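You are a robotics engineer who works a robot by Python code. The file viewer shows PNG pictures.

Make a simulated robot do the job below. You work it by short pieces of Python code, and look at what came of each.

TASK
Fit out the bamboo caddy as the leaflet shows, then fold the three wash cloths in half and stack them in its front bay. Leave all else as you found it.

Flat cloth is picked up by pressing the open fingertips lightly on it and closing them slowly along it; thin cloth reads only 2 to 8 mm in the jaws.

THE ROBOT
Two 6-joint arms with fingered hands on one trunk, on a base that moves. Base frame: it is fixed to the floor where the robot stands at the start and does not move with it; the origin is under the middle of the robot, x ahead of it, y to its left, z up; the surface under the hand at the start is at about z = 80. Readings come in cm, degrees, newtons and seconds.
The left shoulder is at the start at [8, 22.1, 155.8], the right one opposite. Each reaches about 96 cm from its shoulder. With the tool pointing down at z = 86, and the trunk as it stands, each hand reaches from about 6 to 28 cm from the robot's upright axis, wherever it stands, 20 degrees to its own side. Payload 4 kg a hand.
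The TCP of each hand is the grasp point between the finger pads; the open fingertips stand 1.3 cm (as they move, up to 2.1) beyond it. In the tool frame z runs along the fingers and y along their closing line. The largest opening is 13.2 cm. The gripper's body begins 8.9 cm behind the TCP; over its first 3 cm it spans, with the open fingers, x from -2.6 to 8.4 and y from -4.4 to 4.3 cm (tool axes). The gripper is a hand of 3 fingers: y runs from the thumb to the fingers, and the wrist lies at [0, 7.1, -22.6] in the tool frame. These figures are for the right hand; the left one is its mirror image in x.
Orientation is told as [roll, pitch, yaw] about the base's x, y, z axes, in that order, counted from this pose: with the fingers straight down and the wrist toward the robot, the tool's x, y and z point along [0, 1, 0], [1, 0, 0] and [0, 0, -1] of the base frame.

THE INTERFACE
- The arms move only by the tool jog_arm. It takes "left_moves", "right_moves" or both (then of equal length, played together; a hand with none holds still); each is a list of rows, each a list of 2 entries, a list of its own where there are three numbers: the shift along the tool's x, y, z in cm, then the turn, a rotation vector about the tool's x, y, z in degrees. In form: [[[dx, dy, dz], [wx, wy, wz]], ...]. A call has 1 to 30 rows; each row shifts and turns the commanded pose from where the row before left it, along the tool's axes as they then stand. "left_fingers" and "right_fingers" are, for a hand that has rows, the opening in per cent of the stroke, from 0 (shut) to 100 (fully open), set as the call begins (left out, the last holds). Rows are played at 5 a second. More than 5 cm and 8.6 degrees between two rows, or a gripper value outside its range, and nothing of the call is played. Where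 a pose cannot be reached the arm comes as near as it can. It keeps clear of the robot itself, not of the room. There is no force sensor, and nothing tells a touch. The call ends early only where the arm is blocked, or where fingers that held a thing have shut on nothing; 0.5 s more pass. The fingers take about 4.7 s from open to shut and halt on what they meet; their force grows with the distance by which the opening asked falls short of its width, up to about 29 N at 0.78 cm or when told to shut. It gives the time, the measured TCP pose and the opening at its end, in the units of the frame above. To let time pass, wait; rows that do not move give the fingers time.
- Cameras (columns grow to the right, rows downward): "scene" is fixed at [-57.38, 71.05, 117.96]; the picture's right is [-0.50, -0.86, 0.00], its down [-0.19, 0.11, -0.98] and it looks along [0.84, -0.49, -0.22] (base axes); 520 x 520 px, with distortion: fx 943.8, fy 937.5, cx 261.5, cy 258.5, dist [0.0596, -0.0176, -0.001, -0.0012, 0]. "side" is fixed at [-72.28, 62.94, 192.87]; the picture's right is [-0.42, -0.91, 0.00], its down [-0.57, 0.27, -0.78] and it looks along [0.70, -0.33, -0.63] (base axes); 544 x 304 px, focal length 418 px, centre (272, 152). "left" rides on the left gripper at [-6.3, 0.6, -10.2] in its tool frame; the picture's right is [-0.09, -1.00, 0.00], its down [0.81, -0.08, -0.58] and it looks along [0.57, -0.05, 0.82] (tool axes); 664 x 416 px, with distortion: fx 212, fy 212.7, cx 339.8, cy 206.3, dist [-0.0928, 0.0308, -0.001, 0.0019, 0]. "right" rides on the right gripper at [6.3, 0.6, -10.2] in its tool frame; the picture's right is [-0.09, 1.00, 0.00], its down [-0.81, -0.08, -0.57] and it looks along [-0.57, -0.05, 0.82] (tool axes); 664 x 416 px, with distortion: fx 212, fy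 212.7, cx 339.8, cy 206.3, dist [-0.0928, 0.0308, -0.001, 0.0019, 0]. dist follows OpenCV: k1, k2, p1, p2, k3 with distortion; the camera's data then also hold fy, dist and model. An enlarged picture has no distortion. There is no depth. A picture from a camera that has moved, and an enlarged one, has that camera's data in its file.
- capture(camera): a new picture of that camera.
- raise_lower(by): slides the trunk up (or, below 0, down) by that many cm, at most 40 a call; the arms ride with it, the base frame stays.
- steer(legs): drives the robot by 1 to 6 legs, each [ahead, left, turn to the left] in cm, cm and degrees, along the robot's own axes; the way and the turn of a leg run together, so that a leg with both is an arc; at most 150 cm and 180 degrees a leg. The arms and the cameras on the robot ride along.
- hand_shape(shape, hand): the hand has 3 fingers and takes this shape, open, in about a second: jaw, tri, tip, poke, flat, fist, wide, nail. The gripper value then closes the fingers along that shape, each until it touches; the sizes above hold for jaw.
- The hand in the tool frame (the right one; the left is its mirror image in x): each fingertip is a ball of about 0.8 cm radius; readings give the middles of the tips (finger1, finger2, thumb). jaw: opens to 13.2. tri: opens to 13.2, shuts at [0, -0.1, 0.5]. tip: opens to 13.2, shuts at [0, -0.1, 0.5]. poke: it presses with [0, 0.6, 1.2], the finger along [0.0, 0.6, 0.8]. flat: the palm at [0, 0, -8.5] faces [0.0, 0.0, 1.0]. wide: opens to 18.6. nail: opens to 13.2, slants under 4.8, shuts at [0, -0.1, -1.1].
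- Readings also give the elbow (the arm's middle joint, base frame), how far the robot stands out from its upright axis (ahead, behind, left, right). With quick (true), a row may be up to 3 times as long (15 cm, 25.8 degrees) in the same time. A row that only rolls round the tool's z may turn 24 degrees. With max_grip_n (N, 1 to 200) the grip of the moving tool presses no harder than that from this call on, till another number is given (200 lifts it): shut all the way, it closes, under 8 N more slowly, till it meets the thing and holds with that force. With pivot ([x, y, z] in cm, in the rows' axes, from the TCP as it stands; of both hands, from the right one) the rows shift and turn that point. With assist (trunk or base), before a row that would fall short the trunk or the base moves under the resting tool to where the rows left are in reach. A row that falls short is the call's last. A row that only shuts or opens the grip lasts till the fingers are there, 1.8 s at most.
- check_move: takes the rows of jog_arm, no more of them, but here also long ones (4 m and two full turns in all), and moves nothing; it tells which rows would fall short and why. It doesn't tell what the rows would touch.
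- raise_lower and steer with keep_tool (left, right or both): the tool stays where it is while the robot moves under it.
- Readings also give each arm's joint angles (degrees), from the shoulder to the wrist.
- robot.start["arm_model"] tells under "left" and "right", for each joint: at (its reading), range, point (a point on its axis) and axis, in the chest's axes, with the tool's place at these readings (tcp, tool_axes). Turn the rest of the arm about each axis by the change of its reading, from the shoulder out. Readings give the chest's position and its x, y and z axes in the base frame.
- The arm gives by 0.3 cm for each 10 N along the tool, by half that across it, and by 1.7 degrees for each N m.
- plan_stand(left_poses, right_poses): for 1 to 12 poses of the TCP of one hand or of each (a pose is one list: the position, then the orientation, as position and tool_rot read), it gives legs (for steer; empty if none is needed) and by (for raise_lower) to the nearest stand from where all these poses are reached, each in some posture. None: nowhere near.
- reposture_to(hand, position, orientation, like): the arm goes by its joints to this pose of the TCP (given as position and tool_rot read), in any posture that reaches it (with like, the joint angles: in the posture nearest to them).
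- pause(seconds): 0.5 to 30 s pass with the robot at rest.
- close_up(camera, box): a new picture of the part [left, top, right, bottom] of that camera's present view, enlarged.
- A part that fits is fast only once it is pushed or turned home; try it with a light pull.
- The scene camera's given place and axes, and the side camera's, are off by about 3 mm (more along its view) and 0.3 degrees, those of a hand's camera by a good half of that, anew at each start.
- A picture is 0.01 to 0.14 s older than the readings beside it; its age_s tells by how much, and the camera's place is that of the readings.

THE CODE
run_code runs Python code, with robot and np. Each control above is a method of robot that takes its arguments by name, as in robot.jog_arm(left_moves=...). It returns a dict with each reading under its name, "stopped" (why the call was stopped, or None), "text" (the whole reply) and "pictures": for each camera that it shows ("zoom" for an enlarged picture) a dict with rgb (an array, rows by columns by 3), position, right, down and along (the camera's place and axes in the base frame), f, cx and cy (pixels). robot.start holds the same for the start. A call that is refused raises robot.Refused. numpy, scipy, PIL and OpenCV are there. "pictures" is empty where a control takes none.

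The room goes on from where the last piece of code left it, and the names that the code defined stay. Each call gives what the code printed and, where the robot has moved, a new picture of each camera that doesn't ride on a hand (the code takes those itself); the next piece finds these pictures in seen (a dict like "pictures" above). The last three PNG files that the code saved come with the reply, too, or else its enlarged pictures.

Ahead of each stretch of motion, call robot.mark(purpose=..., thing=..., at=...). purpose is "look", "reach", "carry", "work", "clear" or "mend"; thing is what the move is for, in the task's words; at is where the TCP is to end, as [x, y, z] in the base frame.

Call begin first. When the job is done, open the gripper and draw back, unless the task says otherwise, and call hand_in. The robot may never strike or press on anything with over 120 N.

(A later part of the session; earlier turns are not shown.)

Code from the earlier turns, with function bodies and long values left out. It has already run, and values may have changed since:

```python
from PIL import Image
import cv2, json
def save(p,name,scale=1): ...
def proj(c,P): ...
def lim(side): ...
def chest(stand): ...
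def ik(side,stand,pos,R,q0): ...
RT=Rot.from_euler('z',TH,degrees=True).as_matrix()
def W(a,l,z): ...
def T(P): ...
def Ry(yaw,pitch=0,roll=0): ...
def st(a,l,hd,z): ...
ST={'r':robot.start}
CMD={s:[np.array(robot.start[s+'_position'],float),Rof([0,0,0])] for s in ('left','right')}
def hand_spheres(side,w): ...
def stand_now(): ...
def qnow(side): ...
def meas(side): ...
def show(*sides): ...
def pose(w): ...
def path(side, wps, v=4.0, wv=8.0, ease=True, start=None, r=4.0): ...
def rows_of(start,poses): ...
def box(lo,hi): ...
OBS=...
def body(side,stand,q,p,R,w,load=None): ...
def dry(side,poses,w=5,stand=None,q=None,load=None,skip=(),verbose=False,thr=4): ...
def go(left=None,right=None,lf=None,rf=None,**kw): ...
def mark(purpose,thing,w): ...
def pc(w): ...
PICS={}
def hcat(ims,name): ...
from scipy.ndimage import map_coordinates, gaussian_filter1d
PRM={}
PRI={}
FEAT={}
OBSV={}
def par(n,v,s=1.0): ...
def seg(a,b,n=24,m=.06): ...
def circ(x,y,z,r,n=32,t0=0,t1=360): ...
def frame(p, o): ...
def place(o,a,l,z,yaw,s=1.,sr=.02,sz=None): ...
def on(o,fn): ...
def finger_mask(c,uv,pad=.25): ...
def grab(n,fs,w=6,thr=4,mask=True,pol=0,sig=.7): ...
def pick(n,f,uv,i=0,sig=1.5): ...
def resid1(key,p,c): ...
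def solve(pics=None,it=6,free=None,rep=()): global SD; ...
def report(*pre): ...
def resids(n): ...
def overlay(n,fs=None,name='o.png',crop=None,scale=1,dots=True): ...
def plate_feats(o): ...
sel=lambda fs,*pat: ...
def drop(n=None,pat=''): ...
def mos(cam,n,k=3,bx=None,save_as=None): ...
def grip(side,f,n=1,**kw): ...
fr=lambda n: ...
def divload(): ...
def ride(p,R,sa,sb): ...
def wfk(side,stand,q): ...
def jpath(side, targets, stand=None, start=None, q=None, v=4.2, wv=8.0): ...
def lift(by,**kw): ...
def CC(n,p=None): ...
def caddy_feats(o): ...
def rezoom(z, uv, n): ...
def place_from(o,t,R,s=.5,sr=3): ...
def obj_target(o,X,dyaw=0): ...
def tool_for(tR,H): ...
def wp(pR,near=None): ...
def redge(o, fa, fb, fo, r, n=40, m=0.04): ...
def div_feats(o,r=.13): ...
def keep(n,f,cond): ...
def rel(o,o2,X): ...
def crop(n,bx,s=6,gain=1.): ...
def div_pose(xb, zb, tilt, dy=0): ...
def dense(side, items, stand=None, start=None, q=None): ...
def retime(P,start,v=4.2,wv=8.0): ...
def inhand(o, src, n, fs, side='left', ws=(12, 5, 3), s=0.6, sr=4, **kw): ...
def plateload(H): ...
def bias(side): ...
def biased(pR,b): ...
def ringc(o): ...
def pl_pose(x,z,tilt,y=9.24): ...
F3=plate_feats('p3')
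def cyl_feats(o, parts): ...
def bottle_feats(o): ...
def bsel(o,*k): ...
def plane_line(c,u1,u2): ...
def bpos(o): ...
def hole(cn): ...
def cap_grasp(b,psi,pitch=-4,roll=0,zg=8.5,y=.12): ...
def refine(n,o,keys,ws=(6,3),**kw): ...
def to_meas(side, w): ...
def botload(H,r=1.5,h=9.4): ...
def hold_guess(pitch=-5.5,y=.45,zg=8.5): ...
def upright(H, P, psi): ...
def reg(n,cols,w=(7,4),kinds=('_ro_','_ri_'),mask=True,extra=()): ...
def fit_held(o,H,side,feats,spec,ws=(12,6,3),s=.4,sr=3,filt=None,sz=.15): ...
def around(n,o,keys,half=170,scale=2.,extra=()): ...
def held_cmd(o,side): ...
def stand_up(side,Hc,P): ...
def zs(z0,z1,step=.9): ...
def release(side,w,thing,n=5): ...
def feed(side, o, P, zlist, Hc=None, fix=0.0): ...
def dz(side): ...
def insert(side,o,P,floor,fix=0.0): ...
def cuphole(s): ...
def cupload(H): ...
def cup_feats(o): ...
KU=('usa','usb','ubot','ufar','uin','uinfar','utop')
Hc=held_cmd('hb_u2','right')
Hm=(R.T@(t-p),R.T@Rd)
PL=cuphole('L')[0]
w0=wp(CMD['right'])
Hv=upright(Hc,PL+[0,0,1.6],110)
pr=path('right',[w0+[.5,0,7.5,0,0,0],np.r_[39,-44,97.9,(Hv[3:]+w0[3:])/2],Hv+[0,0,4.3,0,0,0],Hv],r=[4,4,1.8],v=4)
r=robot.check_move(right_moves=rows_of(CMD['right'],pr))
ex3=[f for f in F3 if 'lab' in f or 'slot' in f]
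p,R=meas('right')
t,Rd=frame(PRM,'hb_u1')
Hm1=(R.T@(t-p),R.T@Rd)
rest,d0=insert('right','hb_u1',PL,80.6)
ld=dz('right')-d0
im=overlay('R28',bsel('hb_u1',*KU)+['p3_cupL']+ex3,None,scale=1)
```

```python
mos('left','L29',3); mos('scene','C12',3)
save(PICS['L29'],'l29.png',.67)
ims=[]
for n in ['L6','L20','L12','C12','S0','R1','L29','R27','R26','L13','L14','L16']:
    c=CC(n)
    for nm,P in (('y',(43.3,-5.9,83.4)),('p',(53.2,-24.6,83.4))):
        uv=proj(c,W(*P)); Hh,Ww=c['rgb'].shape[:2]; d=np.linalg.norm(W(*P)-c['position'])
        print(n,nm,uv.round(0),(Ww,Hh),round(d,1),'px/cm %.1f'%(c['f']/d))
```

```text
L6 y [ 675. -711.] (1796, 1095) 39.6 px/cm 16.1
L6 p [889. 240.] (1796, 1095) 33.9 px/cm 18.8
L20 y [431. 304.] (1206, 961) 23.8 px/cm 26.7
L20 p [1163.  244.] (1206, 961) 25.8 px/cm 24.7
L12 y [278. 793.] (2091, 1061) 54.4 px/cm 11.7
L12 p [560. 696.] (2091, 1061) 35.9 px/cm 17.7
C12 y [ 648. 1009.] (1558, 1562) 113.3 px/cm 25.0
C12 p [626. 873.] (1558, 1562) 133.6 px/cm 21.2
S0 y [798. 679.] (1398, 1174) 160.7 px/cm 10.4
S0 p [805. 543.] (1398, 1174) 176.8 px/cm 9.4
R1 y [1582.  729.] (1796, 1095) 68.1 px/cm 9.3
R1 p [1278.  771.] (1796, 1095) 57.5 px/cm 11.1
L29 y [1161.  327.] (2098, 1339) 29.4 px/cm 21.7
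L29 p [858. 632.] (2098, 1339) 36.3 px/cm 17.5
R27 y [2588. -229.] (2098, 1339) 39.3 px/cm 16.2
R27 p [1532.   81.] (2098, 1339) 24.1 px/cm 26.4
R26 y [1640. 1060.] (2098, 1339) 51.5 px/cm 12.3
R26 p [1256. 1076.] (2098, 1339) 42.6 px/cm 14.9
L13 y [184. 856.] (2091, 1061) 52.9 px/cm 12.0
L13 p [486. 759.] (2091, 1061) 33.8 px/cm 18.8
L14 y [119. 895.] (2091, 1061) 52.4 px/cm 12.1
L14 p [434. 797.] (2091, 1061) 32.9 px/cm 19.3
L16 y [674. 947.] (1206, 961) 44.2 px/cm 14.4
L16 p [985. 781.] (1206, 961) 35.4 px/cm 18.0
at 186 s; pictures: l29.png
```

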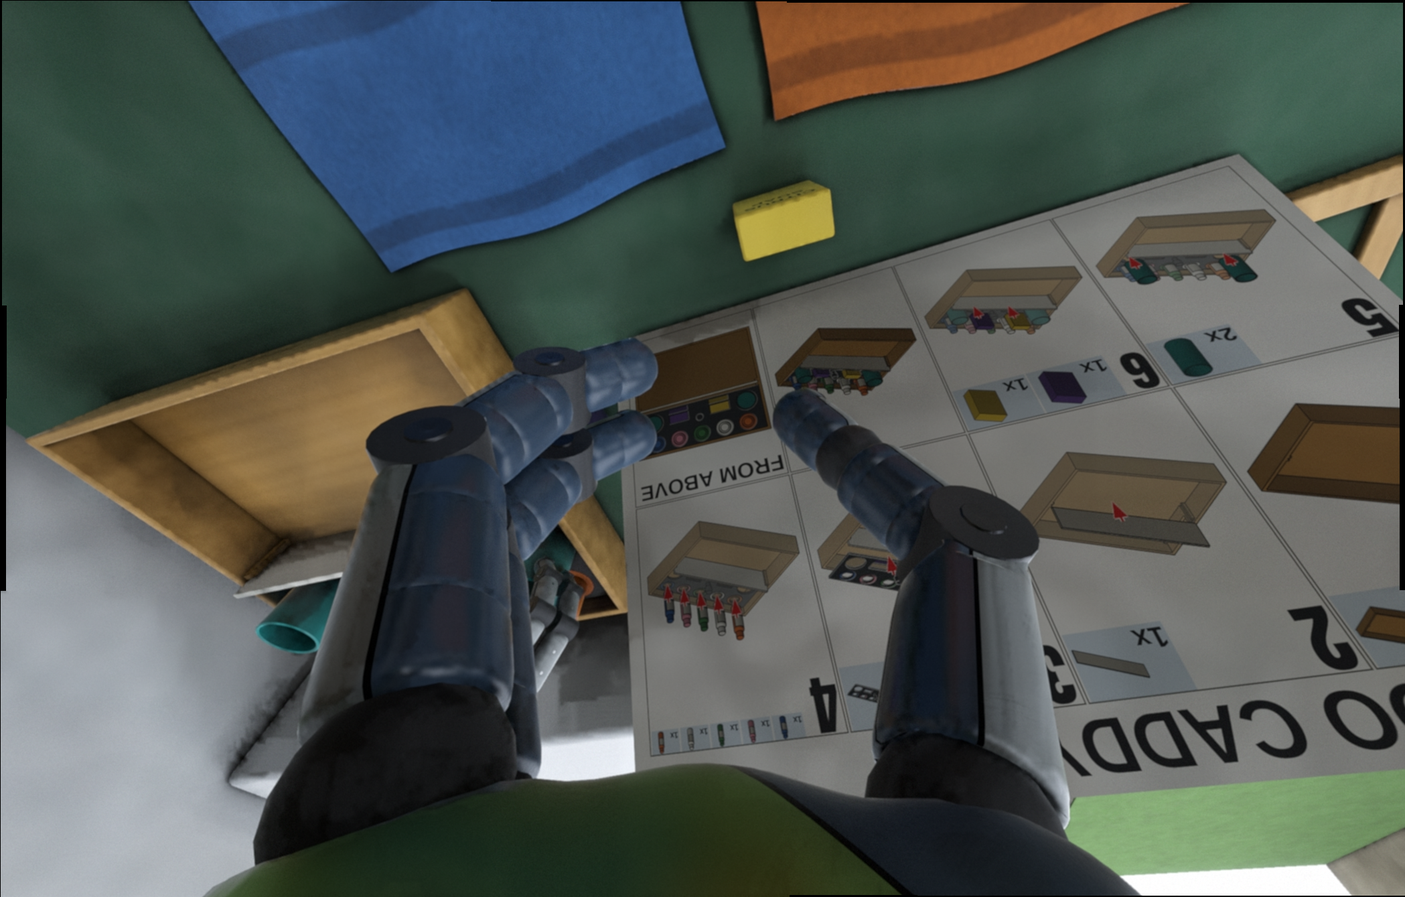

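```python
par('S.w',5.0,.5); par('S.t',2.3,.3); par('S.H',6.7,.5); par('S.b',.12,.05)
EDG={}
def soap_feats(o):
    out=[]
    for ax in range(3):
        i,j=[k for k in range(3) if k!=ax]
        for si in (-1,1):
            for sj in (-1,1):
                def f(p,c,ax=ax,i=i,j=j,si=si,sj=sj):
                    t,R=frame(p,o); h=np.array([p['S.w'],p['S.t'],p['S.H']])/2; b=p['S.b']
                    X=np.zeros((10,3)); X[:,ax]=np.linspace(-1,1,10)*(h[ax]-.35); X[:,i]=si*(h[i]-b); X[:,j]=sj*(h[j]-b); X[:,2]+=h[2]
                    v=R.T@(c['position']-t)-X.mean(0); v[ax]=0; vi,vj=v[i]*si>0,v[j]*sj>0
                    n=np.zeros(3); n[i]=si; n[j]=sj; n/=np.sqrt(2)
                    if vi!=vj:
                        m=np.cross(np.eye(3)[ax],v); m/=np.linalg.norm(m); n=m*np.sign(m@n)
                    return (X+b*n)@R.T+t
                nm='%s_e%s%s%s'%(o,'xyz'[ax],'-+'[si>0],'-+'[sj>0]); FEAT[nm]=f; EDG[nm]=(o,ax,i,j,si,sj); out.append(nm)
    return out
def soap_vis(o,n,inner=False):
    c=CC(n); t,R=frame(PRM,o); h=np.array([PRM['S.w'],PRM['S.t'],PRM['S.H']])/2; v=R.T@(c['position']-t)-[0,0,h[2]]; out=[]
    for nm,(oo,ax,i,j,si,sj) in EDG.items():
        if oo!=o: continue
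        vi,vj=v[i]*si>h[i],v[j]*sj>h[j]
        if vi!=vj or (inner and vi and vj): out.append(nm)
    return out
place('sy',43.3,-5.9,80.05,0,s=1,sz=.03); place('sp',53.2,-24.6,80.05,90,s=1,sz=.03); PRI['sy.yaw']=(0,15); PRI['sp.yaw']=(90,15)
soap_feats('sy'); soap_feats('sp')
def sview(n,o,half=None,inner=True,size=420):
    c=CC(n); t,R=frame(PRM,o); P=t+R[:,2]*3.3; uv=proj(c,P); half=half or 6*c['f']/((P-c['position'])@c['along'])
    return overlay(n,soap_vis(o,n,inner),None,(max(0,uv[0]-half),max(0,uv[1]-half),uv[0]+half,uv[1]+half),size/2/half)
hcat([sview(n,'sy') for n in ['L20','L29','C12','R22']],'h1.png')
hcat([sview(n,'sp') for n in ['L6','L20','R27','L13']],'h2.png')
```

```text
at 186 s; pictures: h1.png, h2.png
```

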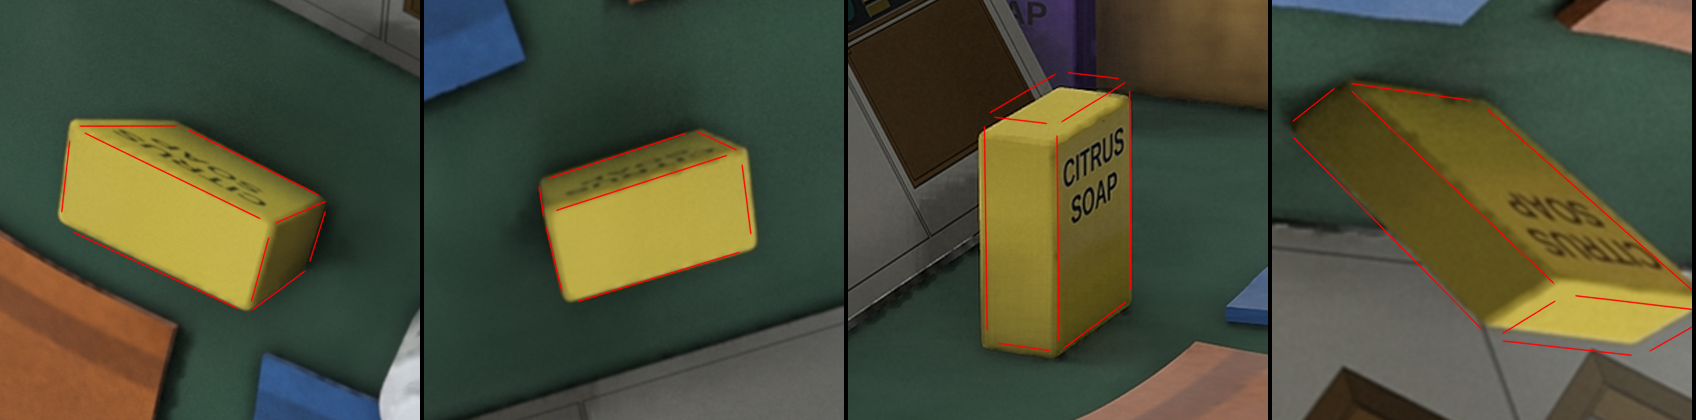

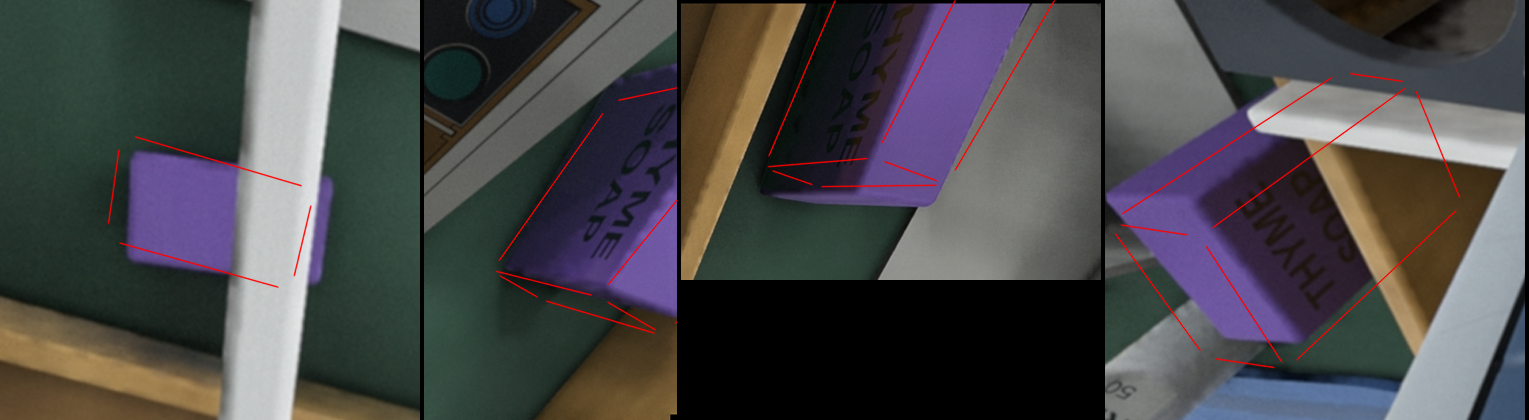

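```python
def iscol(px,col):
    px=np.asarray(px,float); r,g,b=px[...,0],px[...,1],px[...,2]
    if col=='y': return (r>b*1.7+3)&(g>b*1.6+2)&(r>.8*g)&(r<1.42*g)
    return (b>g*1.25+3)&(r>g*1.05)&(b>r*1.08)
def sgrab(n,o,col,w,inner=False,own=False,skip=()):
    fs=[f for f in soap_vis(o,n,inner) if not any(f.endswith(s) for s in skip)]; drop(n,o+'_e'); grab(n,fs,w=w,thr=2,sig=1,mask=False); c=CC(n); im=np.array(c['rgb'],'float32')
    t,R=frame(PRM,o); ctr=proj(c,t+R[:,2]*PRM['S.H']/2)
    for f in fs:
        if (n,f) not in OBSV: continue
        ob,sg=OBSV[n,f]; nn=ob[:,3:5]*np.sign(((ob[:,1:3]-ctr)*ob[:,3:5]).sum(1))[:,None]
        sm=lambda d: np.stack([map_coordinates(im[...,k],[(ob[:,2]+d*nn[:,1]),(ob[:,1]+d*nn[:,0])],order=1) for k in range(3)],1)
        ok=iscol(sm(-4),col)&~iscol(sm(5),col)
        if own: ok&=~finger_mask(c,ob[:,1:3],pad=.05)
        if ok.sum()>=3: OBSV[n,f]=(ob[ok],sg)
        else: del OBSV[n,f]
def srep(ns,o):
    for n in ns:
        c=CC(n); print(n,' '.join('%s:%d,%.1f'%(k[1][-3:],len(r),np.median(r)) for k in OBSV if k[0]==n and k[1].startswith(o+'_e') for r in [resid1(k,PRM,c)]))
PRM['S.H']=6.35; PRM['sp.a']=53.6; PRM['sp.l']=-24.75; PRM['sp.yaw']=97
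NY=['L20','L29','C12','R22']; NP=['L6','L20','R27','R28','L13','R26']
for w in (10,6,4,3):
    for n in NY: sgrab(n,'sy','y',w)
    solve(NY,free=lambda x:x.startswith(('sy.','S.')),it=4)
report('sy','S'); srep(NY,'sy')
for w in (12,8,4,3):
    for n in NP: sgrab(n,'sp','p',w)
    solve(NP,free=lambda x:x.startswith(('sp.',)),it=4)
report('sp'); srep(NP,'sp')
hcat([sview(n,'sy') for n in NY],'h1.png')
hcat([sview(n,'sp',size=330) for n in NP],'h2.png')
```

```text
sy a=43.29(0.01) l=-5.74(0.01) z=79.99(0.01) yaw=-0.87(0.19) rx=0.00(0.02) ry=0.01(0.02)
S w=5.19(0.02) t=2.38(0.02) H=6.37(0.02) b=0.17(0.03)
L20 x-+:10,-0.9 x+-:10,-0.2 y-+:10,0.5 y+-:10,0.6 z-+:10,0.3 z+-:10,-0.4
L29 x--:10,0.7 x++:10,1.5 y-+:10,-0.7 y++:10,-1.4 z--:10,-1.6 z+-:10,-1.1
C12 x--:10,-0.9 x++:6,-0.9 y--:10,0.9 y++:10,1.2 z-+:9,0.5 z+-:10,0.2
R22 x--:9,-0.3 x++:10,0.1 y-+:10,0.9 y+-:8,1.5 z--:10,1.1 z++:10,0.8
sp a=53.71(0.00) l=-24.63(0.01) z=79.97(0.01) yaw=97.04(0.21) rx=-0.00(0.02) ry=-0.00(0.02)
L6 x-+:5,-0.1 x++:5,0.9 y-+:10,0.4 y++:10,-0.5
L20 y--:10,1.2 z--:8,-1.0
R27 x++:8,-2.2 y+-:10,-0.2 z++:10,0.4
R28 x++:5,0.2 y+-:10,-0.7 z++:10,-0.3
L13 x++:10,0.8 y-+:10,-0.2 z++:6,-0.9
R26 x++:10,-0.4 y++:10,0.4 z-+:5,-0.8 z+-:3,0.2
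at 186 s; pictures: h1.png, h2.png
```

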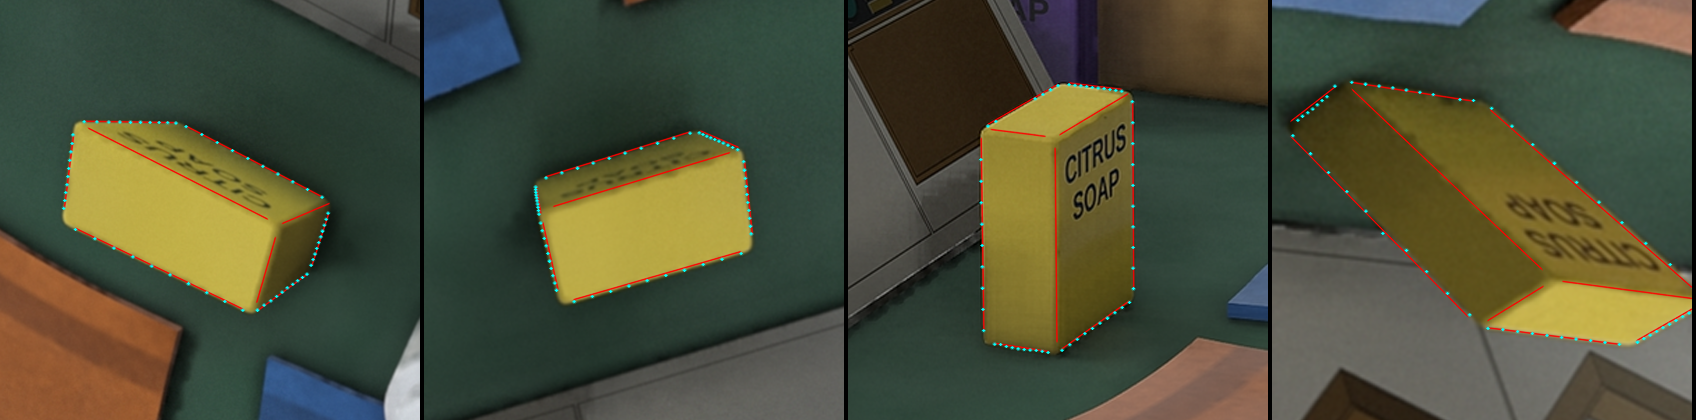

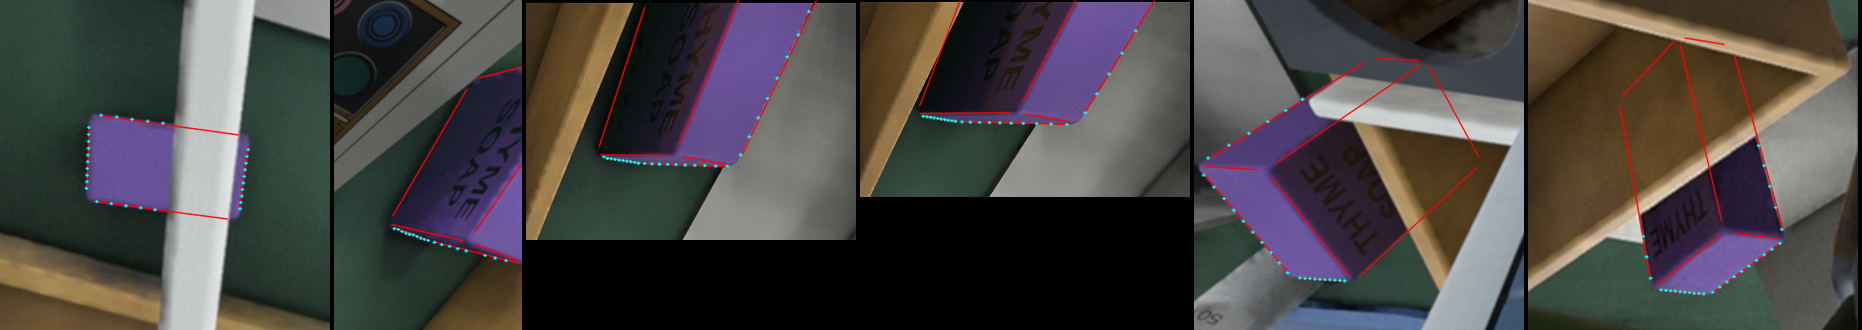

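```python
def slot(s):
    P=np.array([T(FEAT['p3_slot'+s+k](PRM,None)).mean(0) for k in ('h0','h1','v0','v1')]); return P.mean(0)
SL,SR=slot('L'),slot('R'); print(SL,SR,PRM['p3.yaw'])
print(hand_spheres('left',2.4).round(2))
```

```text
[ 64.91 -40.71  83.99] [ 64.85 -52.11  83.99] -0.29503236416223366
[[  1.2    3.    -8.5    1.3 ]
 [ -1.2    3.    -8.5    1.3 ]
 [  0.    -3.    -8.5    1.3 ]
 [  1.2    3.29  -7.21   1.23]
 [ -1.2    3.29  -7.21   1.23]
 [  0.    -3.29  -7.21   1.23]
 [  1.2    3.5   -5.93   1.16]
 [ -1.2    3.5   -5.93   1.16]
 [  0.    -3.5   -5.93   1.16]
 [  1.2    3.55  -4.64   1.09]
 [ -1.2    3.55  -4.64   1.09]
 [  0.    -3.55  -4.64   1.09]
 [  1.2    3.4   -3.36   1.01]
 [ -1.2    3.4   -3.36   1.01]
 [  0.    -3.4   -3.36   1.01]
 [  1.2    3.07  -2.07   0.94]
 [ -1.2    3.07  -2.07   0.94]
 [  0.    -3.07  -2.07   0.94]
 [  1.2    2.58  -0.79   0.87]
 [ -1.2    2.58  -0.79   0.87]
 [  0.    -2.58  -0.79   0.87]
 [  1.2    2.     0.5    0.8 ]
 [ -1.2    2.     0.5    0.8 ]
 [  0.    -2.     0.5    0.8 ]
 [  0.     0.   -11.     4.2 ]
 [  0.     0.   -14.     4.5 ]
 [  0.     2.5  -17.5    4.5 ]
 [  0.     7.1  -22.6    5.5 ]
 [ -7.     0.6  -11.3    2.4 ]
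 [ -6.     0.   -15.     2.  ]]
at 186 s; pictures: none, as the robot has not moved
```

```python
print(lim('left'),lim('right'))
def tq(side,stand,w,q0=None):
    c,Rc=chest(stand); p=Rc.T@(W(*w[:3])-c); sg=1 if side=='left' else -1; best=None
    az=np.degrees(np.arctan2(p[1]-22*sg,p[0]-7.5))
    for j7 in (-150,-90):
      for e in (50,120):
        q,er=ik(side,stand,*pose(w),[sg*az,20 if e==50 else -30,e,-36,-80,j7])
        if best is None or er<best[1]-1e-3: best=(q,er)
    lo,hi=lim(side); mg=np.minimum(best[0]-lo,hi-best[0])
    return '%s e%.1f m%.0f(j%d)'%(best[0].round(0),best[1],mg.min(),mg.argmin())
for S_ in [(6.9,-28.3,-10.2,149.07),(6.9,-28.3,-10.2,146),(7,-20.5,0,149),(7,-20.5,0,145),(7,-24,0,147),(7,-28,0,147),(7,-20.5,-10,149)]:
    s=st(*S_); print(S_)
    for nm,side,w in [('Ppick','left',(52.8,-24.7,86.2,-83)),('Phov','left',(52.8,-24.7,95.5,-100)),('Pplace','left',(64.85,-51.2,87,-180)),('Pph','left',(64.85,-51.2,95.5,-180)),('Ypick','left',(43.3,-6.6,86.2,-181)),('Yplace','left',(64.9,-41.6,87,-180)),('Ypick','right',(43.3,-6.6,86.2,179)),('Yplace','right',(64.9,-41.6,87,180))]:
        print('  ',nm,side,tq(side,s,np.r_[w,0,0]))
```

```text
(array([-107.,  -66.,    2., -164., -115., -172.]), array([107., 124., 147., 164., 115., 172.])) (array([-107.,  -66.,    2., -164., -115., -172.]), array([107., 124., 147., 164., 115., 172.]))
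(6.9, -28.3, -10.2, 149.07)
   Ppick left [ -24.    6.   84.  -32. -115.  -57.] e0.1 m0(j4)
   Phov left [ -25.    2.  104.  -40. -115.  -81.] e1.4 m0(j4)
   Pplace left [ -38.   38.   37.  -37.  -52. -115.] e0.0 m35(j2)
   Pph left [ -38.   33.   60.  -31.  -67. -127.] e0.0 m45(j5)
   Ypick left [   7.  -32.  117.   -8.  -45. -172.] e1.8 m0(j5)
   Yplace left [ -30.   22.   64.  -30.  -57. -129.] e0.0 m43(j5)
   Ypick right [ -71.   23.   61.  -38.  -68. -109.] e0.0 m36(j0)
   Yplace right [ -22.   16.   73.  -10.  -50. -164.] e0.0 m8(j5)
(6.9, -28.3, -10.2, 146)
   Ppick left [ -23.    4.   91.  -33. -115.  -60.] e1.7 m0(j4)
   Phov left [ -25.    1.  109.  -41. -115.  -85.] e2.7 m0(j4)
   Pplace left [ -38.   35.   48.  -34.  -58. -120.] e0.0 m46(j2)
   Pph left [ -38.   33.   65.  -30.  -72. -129.] e0.0 m43(j5)
   Ypick left [   7.  -33.  122.   -8.  -50. -172.] e1.9 m0(j5)
   Yplace left [ -30.   21.   70.  -28.  -62. -132.] e0.0 m40(j5)
   Ypick right [ -71.   22.   68.  -36.  -72. -112.] e0.0 m36(j0)
   Yplace right [ -22.   15.   79.   -9.  -55. -165.] e0.0 m7(j5)
(7, -20.5, 0, 149)
   Ppick left [ -41.   21.   64.  -28. -114.  -47.] e0.0 m1(j4)
   Phov left [ -42.   16.   86.  -38. -115.  -73.] e1.9 m0(j4)
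   Pplace left [-50.  52.  12. -48. -38. -97.] e4.9 m10(j2)
   Pph left [ -51.   59.   12.  -41.  -48. -107.] e1.8 m10(j2)
   Ypick left [ -21.  -24.  113.  -16.  -52. -155.] e0.0 m17(j5)
   Yplace left [ -45.   51.   12.  -44.  -41. -107.] e0.3 m10(j2)
   Ypick right [ -60.    6.   85.  -36.  -72. -114.] e0.0 m43(j4)
   Yplace right [  -3.    7.   84.   -7.  -52. -172.] e1.3 m0(j5)
(7, -20.5, 0, 145)
   Ppick left [ -40.   19.   73.  -30. -115.  -52.] e2.1 m0(j4)
   Phov left [ -42.   14.   94.  -40. -115.  -78.] e3.7 m0(j4)
   Pplace left [ -51.   55.   12.  -44.  -42. -102.] e3.3 m10(j2)
   Pph left [ -51.   62.   12.  -39.  -52. -111.] e0.7 m10(j2)
   Ypick left [ -21.  -24.  120.  -15.  -58. -157.] e0.0 m15(j5)
   Yplace left [ -45.   42.   38.  -34.  -54. -121.] e0.0 m36(j2)
   Ypick right [ -60.    6.   92.  -35.  -78. -118.] e0.0 m37(j4)
   Yplace right [  -3.    7.   91.   -6.  -58. -172.] e1.5 m0(j5)
(7, -24, 0, 147)
   Ppick left [ -37.   16.   74.  -31. -115.  -54.] e0.9 m0(j4)
   Phov left [ -39.   12.   95.  -40. -115.  -79.] e2.4 m0(j4)
   Pplace left [ -49.   53.   12.  -44.  -41. -103.] e2.3 m10(j2)
   Pph left [ -49.   52.   29.  -35.  -58. -118.] e0.0 m27(j2)
   Ypick left [ -12.  -26.  117.   -9.  -53. -166.] e0.0 m6(j5)
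   Yplace left [ -43.   36.   44.  -33.  -54. -124.] e0.0 m42(j2)
   Ypick right [ -62.   11.   82.  -36.  -75. -113.] e0.0 m40(j4)
   Yplace right [  -6.    7.   88.   -5.  -55. -172.] e0.1 m0(j5)
(7, -28, 0, 147)
   Ppick left [ -34.   12.   79.  -33. -115.  -58.] e0.6 m0(j4)
   Phov left [ -35.    9.   99.  -41. -115.  -83.] e1.8 m0(j4)
   Pplace left [ -47.   53.   12.  -43.  -43. -107.] e0.4 m10(j2)
   Pph left [ -47.   42.   48.  -31.  -64. -126.] e0.0 m46(j2)
   Ypick left [  -5.  -26.  117.   -7.  -51. -172.] e1.1 m0(j5)
   Yplace left [ -40.   30.   55.  -30.  -56. -130.] e0.0 m42(j5)
   Ypick right [ -64.   16.   74.  -37.  -75. -110.] e0.0 m40(j4)
   Yplace right [ -11.    8.   86.   -9.  -56. -166.] e0.0 m6(j5)
(7, -20.5, -10, 149)
   Ppick left [ -32.   13.   74.  -28. -115.  -48.] e0.9 m0(j4)
   Phov left [ -33.    8.   96.  -38. -115.  -73.] e2.8 m0(j4)
   Pplace left [-42.  52.  12. -46. -42. -98.] e2.5 m10(j2)
   Pph left [ -43.   50.   29.  -37.  -58. -114.] e0.0 m27(j2)
   Ypick left [ -10.  -30.  116.  -16.  -49. -155.] e0.0 m17(j5)
   Yplace left [ -37.   34.   44.  -35.  -54. -118.] e0.0 m42(j2)
   Ypick right [ -66.   11.   78.  -35.  -69. -116.] e0.0 m41(j0)
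   Yplace right [ -14.   14.   76.   -6.  -50. -172.] e0.9 m0(j5)
at 186 s; pictures: none, as the robot has not moved
```

```python
OBS['cupL']=box((62.2,-36.2,80),(67.7,-30.7,89.65))
def soap_grasp(o,psi,pitch=0,roll=0,sx=0,zg=5.67,y=0):
    t,Rs=frame(PRM,o); R=Ry(psi,pitch,roll); return wp((t+Rs@np.array([sx,0,zg])-R@np.array([0,y,.45]),R),psi)
Gp=soap_grasp('sp',-83,0,8,sx=-.8); print(Gp)
w0=wp(CMD['right']); wl=wp(CMD['left']); print(w0,wl, bias('left')[0]@RT)
RR=np.array([26,-43,97,160,0,0])
pr=path('right',[w0+[0,0,6,0,0,0],RR],r=3,v=4)
dry('right',pr,w=6.6,skip=('cupL',))
up=-pose(Gp)[1][:,2]@RT
for h in (4,5):
    Hp=Gp+np.r_[up*h,0,0,0]
    pl=path('left',[Hp+np.r_[up*3,-5,0,0],Hp,Gp],r=[3,1],v=4)
    dry('left',pl,w=3.4,skip=('purple',))
print(up)
```

```text
[ 52.85 -24.73  86.08 -83.     0.     8.  ]
[ 65.   -33.71  88.64 110.    -1.75   0.26] [  45.  -10.  102. -112.    0.    0.] [ 0.1   0.06 -0.02]
right n 14 ikerr 0.00 margin (8.4, 2, 13) maxdq 13 qend [ -63.  -39.  139.  -38.  -86. -110.] {'cadL': (2.7, 0, 22), 'white': (2.4, 0, 20), 'orange': (3.0, 0, 23), 'divider': (2.1, 0, 21)}
left n 9 ikerr 1.37 margin (0.0, 4, 3) maxdq 9 qend [ -27.    3.   88.  -35. -112.  -50.] {'leaflet': (0.5, 8, 17), 'cadL': (0.1, 8, 19)}
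left n 9 ikerr 1.80 margin (0.0, 4, 2) maxdq 10 qend [ -27.    3.   88.  -35. -112.  -50.] {'leaflet': (0.5, 8, 17), 'cadL': (0.1, 8, 19)}
[-0.14 -0.02  0.99]
at 186 s; pictures: none, as the robot has not moved
```

```python
for zc in (149.07,153,156):
  s=st(6.9,-28.3,-10.2,zc)
  for pitch,roll in ((0,8),(0,14),(0,20),(-5,8),(-5,14),(5,14)):
    G=soap_grasp('sp',-83,pitch,roll,sx=-.8); up=-pose(G)[1][:,2]@RT
    print(zc,pitch,roll,' | '.join(str(ik('left',s,*pose(G+np.r_[up*h,0,0,0]),[-27,3,88,-35,-105,-50])[0].round(0)[[2,4]]) for h in (0,2,4,8)))
  print('place',tq('left',s,np.r_[64.85,-51.3,87,-180,0,10]),tq('left',s,np.r_[64.85,-51.3,95,-180,0,10]))
```

```text
149.07 0 8 [  88. -112.] | [  92. -115.] | [  96. -115.] | [ 105. -115.]
149.07 0 14 [  90. -110.] | [  94. -113.] | [  98. -115.] | [ 107. -115.]
149.07 0 20 [  91. -108.] | [  95. -111.] | [  99. -114.] | [ 108. -115.]
149.07 -5 8 [  91. -109.] | [  95. -112.] | [  99. -115.] | [ 108. -115.]
149.07 -5 14 [  93. -107.] | [  97. -110.] | [ 101. -113.] | [ 110. -115.]
149.07 5 14 [  86. -113.] | [  90. -115.] | [  95. -115.] | [ 104. -115.]
place [ -35.   31.   50.  -29.  -48. -118.] e0.0 m48(j2) [ -35.   28.   67.  -24.  -62. -126.] e0.0 m46(j5)
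153 0 8 [  80. -107.] | [  84. -110.] | [  88. -113.] | [  97. -115.]
153 0 14 [  82. -105.] | [  87. -108.] | [  91. -111.] | [  99. -115.]
153 0 20 [  83. -103.] | [  88. -106.] | [  92. -109.] | [ 100. -115.]
153 -5 8 [  83. -104.] | [  88. -107.] | [  92. -109.] | [ 100. -115.]
153 -5 14 [  86. -101.] | [  90. -104.] | [  94. -107.] | [ 103. -113.]
153 5 14 [  78. -108.] | [  82. -111.] | [  86. -114.] | [  96. -115.]
place [ -35.   35.   35.  -35.  -39. -110.] e0.0 m33(j2) [ -35.   29.   60.  -26.  -55. -123.] e0.0 m49(j5)
156 0 8 [  73. -102.] | [  78. -105.] | [  83. -108.] | [  91. -114.]
156 0 14 [  75. -100.] | [  80. -103.] | [  85. -107.] | [  93. -113.]
156 0 20 [ 76. -98.] | [  81. -102.] | [  86. -105.] | [  95. -111.]
156 -5 8 [ 77. -99.] | [  82. -102.] | [  87. -105.] | [  95. -111.]
156 -5 14 [ 79. -97.] | [  84. -100.] | [  89. -103.] | [  97. -109.]
156 5 14 [  71. -103.] | [  76. -107.] | [  80. -110.] | [  89. -115.]
place [-35.  44.  12. -49. -28. -93.] e0.4 m10(j2) [ -35.   30.   53.  -28.  -50. -119.] e0.0 m51(j2)
at 186 s; pictures: none, as the robot has not moved
```

```python
s0=stand_now(); s1=(s0[0],s0[1],s0[2],s0[3]+4.5)
Gp=soap_grasp('sp',-83,0,11,sx=-.8); up=-pose(Gp)[1][:,2]@RT; Hp=Gp+np.r_[up*3.5,0,0,0]
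stR=ride(*CMD['right'],s0,s1); stL=ride(*CMD['left'],s0,s1); w1=wp(stR)
RR=np.array([26,-43,98,160,0,0])
pr=path('right',[w1+[-4,0,2,0,0,0],RR],r=3,v=4,start=stR)
dry('right',pr,w=6.6,stand=s1)
pl=path('left',[Hp+np.r_[up*5,-7,0,0],Hp],r=[3],v=3.5,start=stL)
q=dry('left',pl,w=3.4,stand=s1); dry('left',path('left',[Gp],start=pose(Hp)),w=3.4,stand=s1,q=q,skip=('purple',))
def mind(pl,pr,stand,ql=None,qr=None,wl=3,wr=3):
    n=max(len(pl),len(pr)); pl=list(pl)+[pl[-1]]*(n-len(pl)); pr=list(pr)+[pr[-1]]*(n-len(pr)); ql=qnow('left') if ql is None else ql; qr=qnow('right') if qr is None else qr; out=[]
    for a,b in zip(pl,pr):
        ql=ik('left',stand,*a,ql)[0]; qr=ik('right',stand,*b,qr)[0]; A,ra=body('left',stand,ql,*a,wl); B,rb=body('right',stand,qr,*b,wr)
        out.append(round(float((np.linalg.norm(A[:,None]-B[None],axis=2)-ra[:,None]-rb[None]).min()),1))
    return out
for d in (4,6,8): print(d,mind([stL]*d+pl,pr,s1))
```

```text
right n 13 ikerr 0.00 margin (14.2, 2, 12) maxdq 12 qend [ -63.  -39.  133.  -38.  -82. -106.] {'cupL': (2.9, 0, 23)}
left n 10 ikerr 0.00 margin (1.5, 4, 5) maxdq 8 qend [ -29.    1.   87.  -36. -110.  -46.] {'leaflet': (1.8, 9, 23), 'cadL': (2.2, 9, 22), 'purple': (1.0, 9, 22)}
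left n 1 ikerr 0.00 margin (10.2, 4, 0) maxdq 0 qend [ -28.    3.   80.  -35. -105.  -43.] {'leaflet': (0.6, 0, 17), 'cadL': (0.1, 0, 19)}
4 [11.6, 11.0, 9.8, 8.1, 6.3, 4.6, 3.4, 4.1, 6.4, 8.8, 11.1, 12.3, 13.5, 13.6]
6 [11.6, 11.0, 9.8, 8.1, 7.4, 7.6, 7.8, 8.3, 9.3, 11.0, 13.2, 14.5, 14.0, 13.3, 13.5, 13.6]
8 [11.6, 11.0, 9.8, 8.1, 7.4, 7.6, 8.8, 10.8, 12.5, 13.8, 15.4, 16.5, 16.8, 15.5, 14.0, 13.3, 13.5, 13.6]
at 186 s; pictures: none, as the robot has not moved
```

```python
release('right',6.5,'teal tumbler',n=4); print(ST['r']['right_grip_width'])
lift(4.5); show()
w1=wp(CMD['right']); pr=path('right',[w1+[-4,0,2,0,0,0],RR],r=3,v=4)
Gp=soap_grasp('sp',-83,0,11,sx=-.8,zg=5.75); up=-pose(Gp)[1][:,2]@RT; Hp=Gp+np.r_[up*3.2,0,0,0]
pl=[tuple(CMD['left'])]*6+path('left',[Hp+np.r_[up*5,-8,0,0],Hp],r=[3],v=3.5)
r=robot.check_move(left_moves=rows_of(CMD['left'],pl),right_moves=rows_of(CMD['right'],pr+[pr[-1]]*(len(pl)-len(pr)))); print(r['text'][:300])
if r['text'].startswith('every row'):
    mark('reach','purple soap',Gp)
    go(left=pl,right=pr,lf=pc(3.0),rf=pc(4.0)); show()
    mos('left','L30',3)
    im=overlay('L30',soap_vis('sp','L30',True),None,scale=1); Image.fromarray(im).resize((1400,893)).save('l30.png')
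```

```text
6.4
left meas [  44.99  -10.1   106.45 -111.6    -0.2     0.1 ] cmd [  44.99  -10.1   106.45 -111.6    -0.2     0.1 ] w 3.42 q [ -10.1  -17.   134.7  -42.9 -109.9 -109.3]
right meas [ 65.23 -33.51  93.34 109.9   -1.9    0.3 ] cmd [ 65.23 -33.51  93.34 109.9   -1.9    0.3 ] w 6.4 q [-35.   33.   49.9 -38.  -87.7 -81.9]
t 189.2 stopped None stand [  6.99 -28.21 153.55] -10.2
every row is in reach
left fingertips at the last pose, as now bent (base frame): [[57.4, 9.5, 88.6], [59.1, 11.1, 89.1], [54.7, 13.9, 89.0]]
right fingertips at the last pose, as now bent (base frame): [[43.3, -20.7, 97.4], [42.6, -18.4, 97.4], [50.7, -17.1, 97.5]]
left meas [ 52.1  -24.84  89.35 -83.1    0.4   10.9 ] cmd [ 52.22 -24.81  89.3  -83.     0.    11.  ] w 3.07 q [ -29.2    0.8   87.8  -36.2 -110.4  -46.1]
right meas [ 25.92 -43.05  97.95 159.8    0.1   -0.1 ] cmd [ 26. -43.  98. 160.   0.   0.] w 4.06 q [ -64.1  -39.2  132.9  -38.7  -82.6 -104.6]
t 193.7 stopped None stand [  6.77 -28.41 153.55] -10.2
at 194 s; pictures: scene, side, l30.png
```

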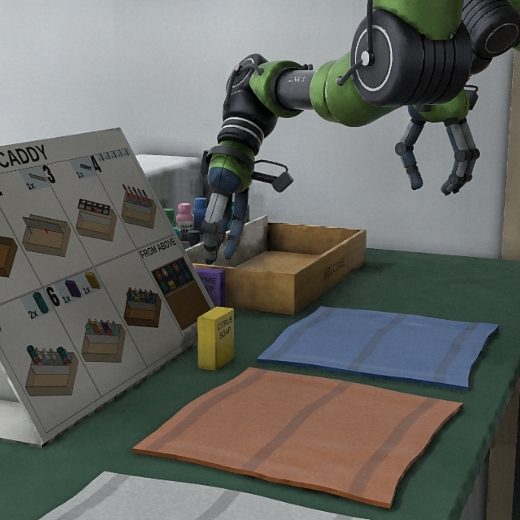

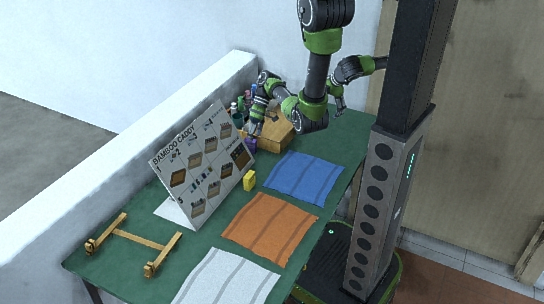

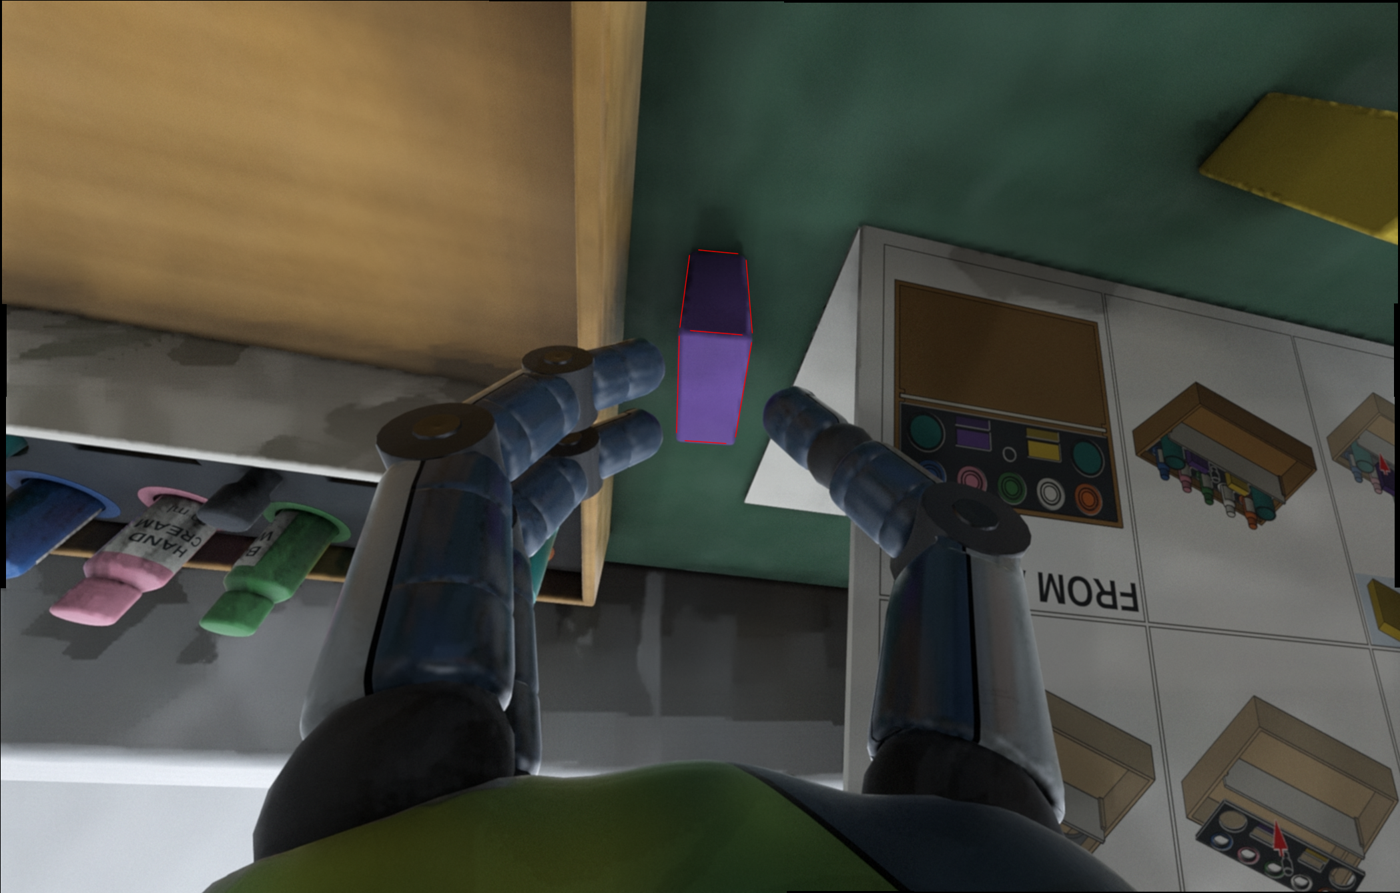

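```python
for w in (4,3): sgrab('L30','sp','p',w); solve(NP+['L30'],free=lambda x:x.startswith(('sp.',)),it=3)
report('sp'); srep(['L30'],'sp')
def intool(n,uv,x):
    c=CC(n); p,R=c['tool']; d=c['along']+c['right']*(uv[0]-c['cx'])/c['f']+c['down']*(uv[1]-c['cy'])/c['f']; o=R.T@(c['position']-p); d=R.T@d; return (o+d*(x-o[0])/d[0]).round(2)
k=2098/1400
print('fDIP',intool('L30',np.array([555,360])*k,-1.95),'edge',intool('L30',np.array([522,362])*k,-1.95))
print('fPIP',intool('L30',np.array([436,426])*k,-2.1),'edge',intool('L30',np.array([378,438])*k,-2.1))
print('tPIP',intool('L30',np.array([976,513])*k,-.9),'edge',intool('L30',np.array([1030,535])*k,-.9))
print('tDIP',intool('L30',np.array([840,452])*k,-.2),'edge',intool('L30',np.array([862,428])*k,-.0))
print(ST['r']['left_fingertips'])
Image.fromarray(crop('L30',(500,450,1650,1150),1.2,1.3)).save('h.png')
```

```text
sp a=53.72(0.00) l=-24.64(0.01) z=79.98(0.01) yaw=97.04(0.15) rx=-0.00(0.02) ry=-0.00(0.02)
L30 x-+:10,0.0 x++:10,0.4 y--:7,-2.3 y++:10,-1.5 z--:10,0.3 z-+:10,-0.5
fDIP [-1.95  3.83 -1.07] edge [-1.95  4.5  -1.32]
fPIP [-2.1   4.82 -4.27] edge [-2.1   5.48 -4.71]
tPIP [-0.9  -5.29 -4.19] edge [-0.9 -6.1 -4.7]
tDIP [-0.2  -3.35 -1.44] edge [ 0.   -4.45  0.14]
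[[-1.24, 2.35, 0.52], [1.13, 2.33, 0.56], [0.04, -2.32, 0.41]]
at 194 s; pictures: h.png
```

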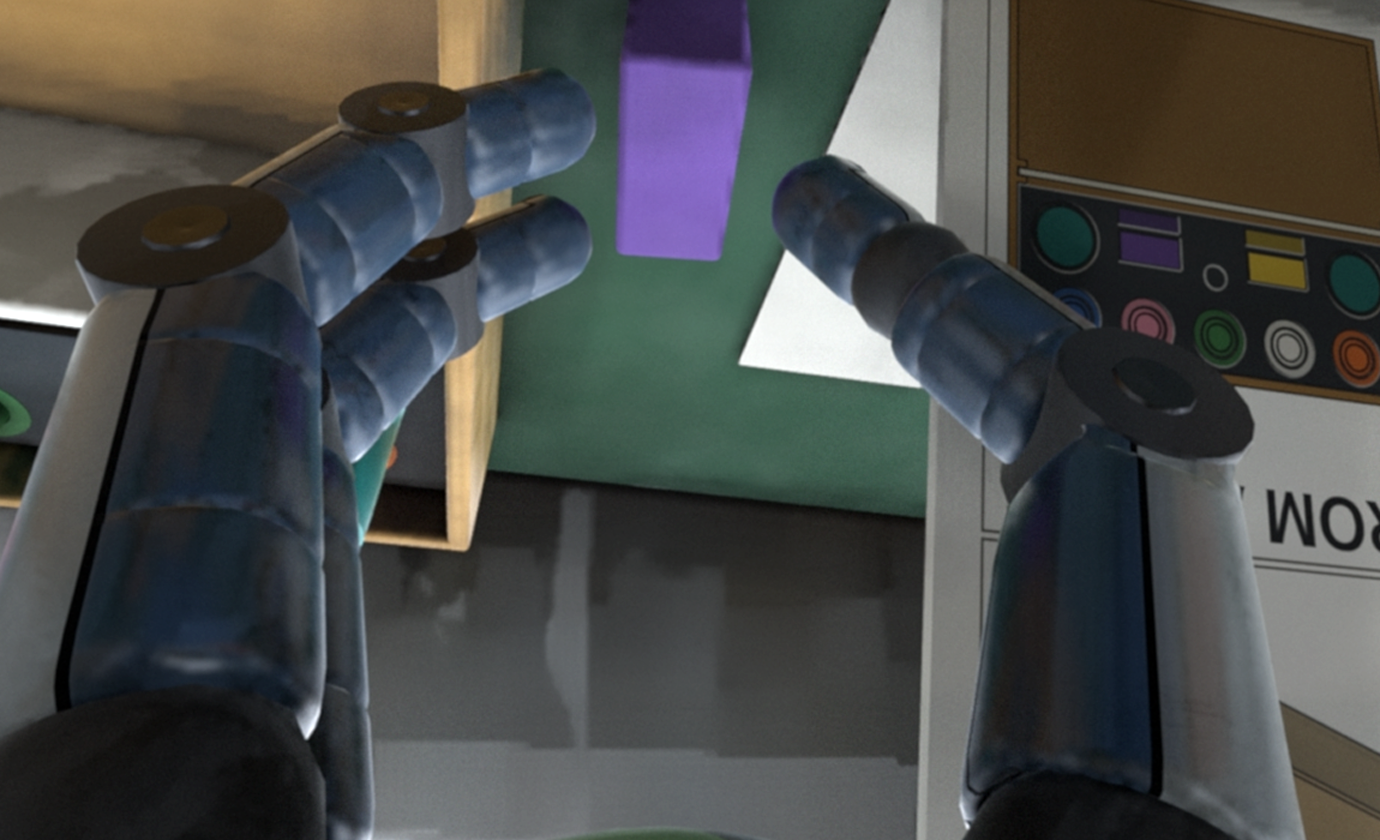

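```python
mos('scene','C13',5,bx=(180,60,520,300))
def side_view(n,side,x,y0=-8,y1=8,z0=-10,z1=3,s=45,tool=None):
    c=CC(n); p,R=tool or meas(side); Y,Z=np.meshgrid(np.arange(y0,y1,1/s),np.arange(z0,z1,1/s)); X=np.stack([np.full_like(Y,x),Y,Z],-1)@R.T+p
    uv=np.nan_to_num(proj(c,X),nan=-10).clip(-1e4,1e4).astype('float32'); im=cv2.remap(np.array(c['rgb']).astype('uint8'),uv[...,0],uv[...,1],cv2.INTER_CUBIC); im=(im*1.3).clip(0,255).astype('uint8'); ov=im.copy()
    for y in range(y0,y1): cv2.line(ov,(int((y-y0)*s),0),(int((y-y0)*s),im.shape[0]),(255,255,0),1); cv2.putText(im,str(y),(int((y-y0)*s)+2,12),0,.4,(255,0,0),1)
    for z in range(z0,z1): cv2.line(ov,(0,int((z-z0)*s)),(im.shape[1],int((z-z0)*s)),(255,255,0),1); cv2.putText(im,str(z),(2,int((z-z0)*s)-2),0,.4,(255,0,0),1)
    return cv2.addWeighted(ov,.3,im,.7,0)
mos('right','R29',3)
hcat([side_view('C13','right',0),side_view('R29','right',0)],'h1.png')
hcat([side_view('C13','right',1.2),side_view('C13','right',-1.2)],'h2.png')
print(ST['r']['right_fingertips'])
```

```text
[[1.25, 2.74, 0.5], [-1.22, 2.75, 0.45], [0.01, -2.89, 0.44]]
at 194 s; pictures: h1.png, h2.png
```

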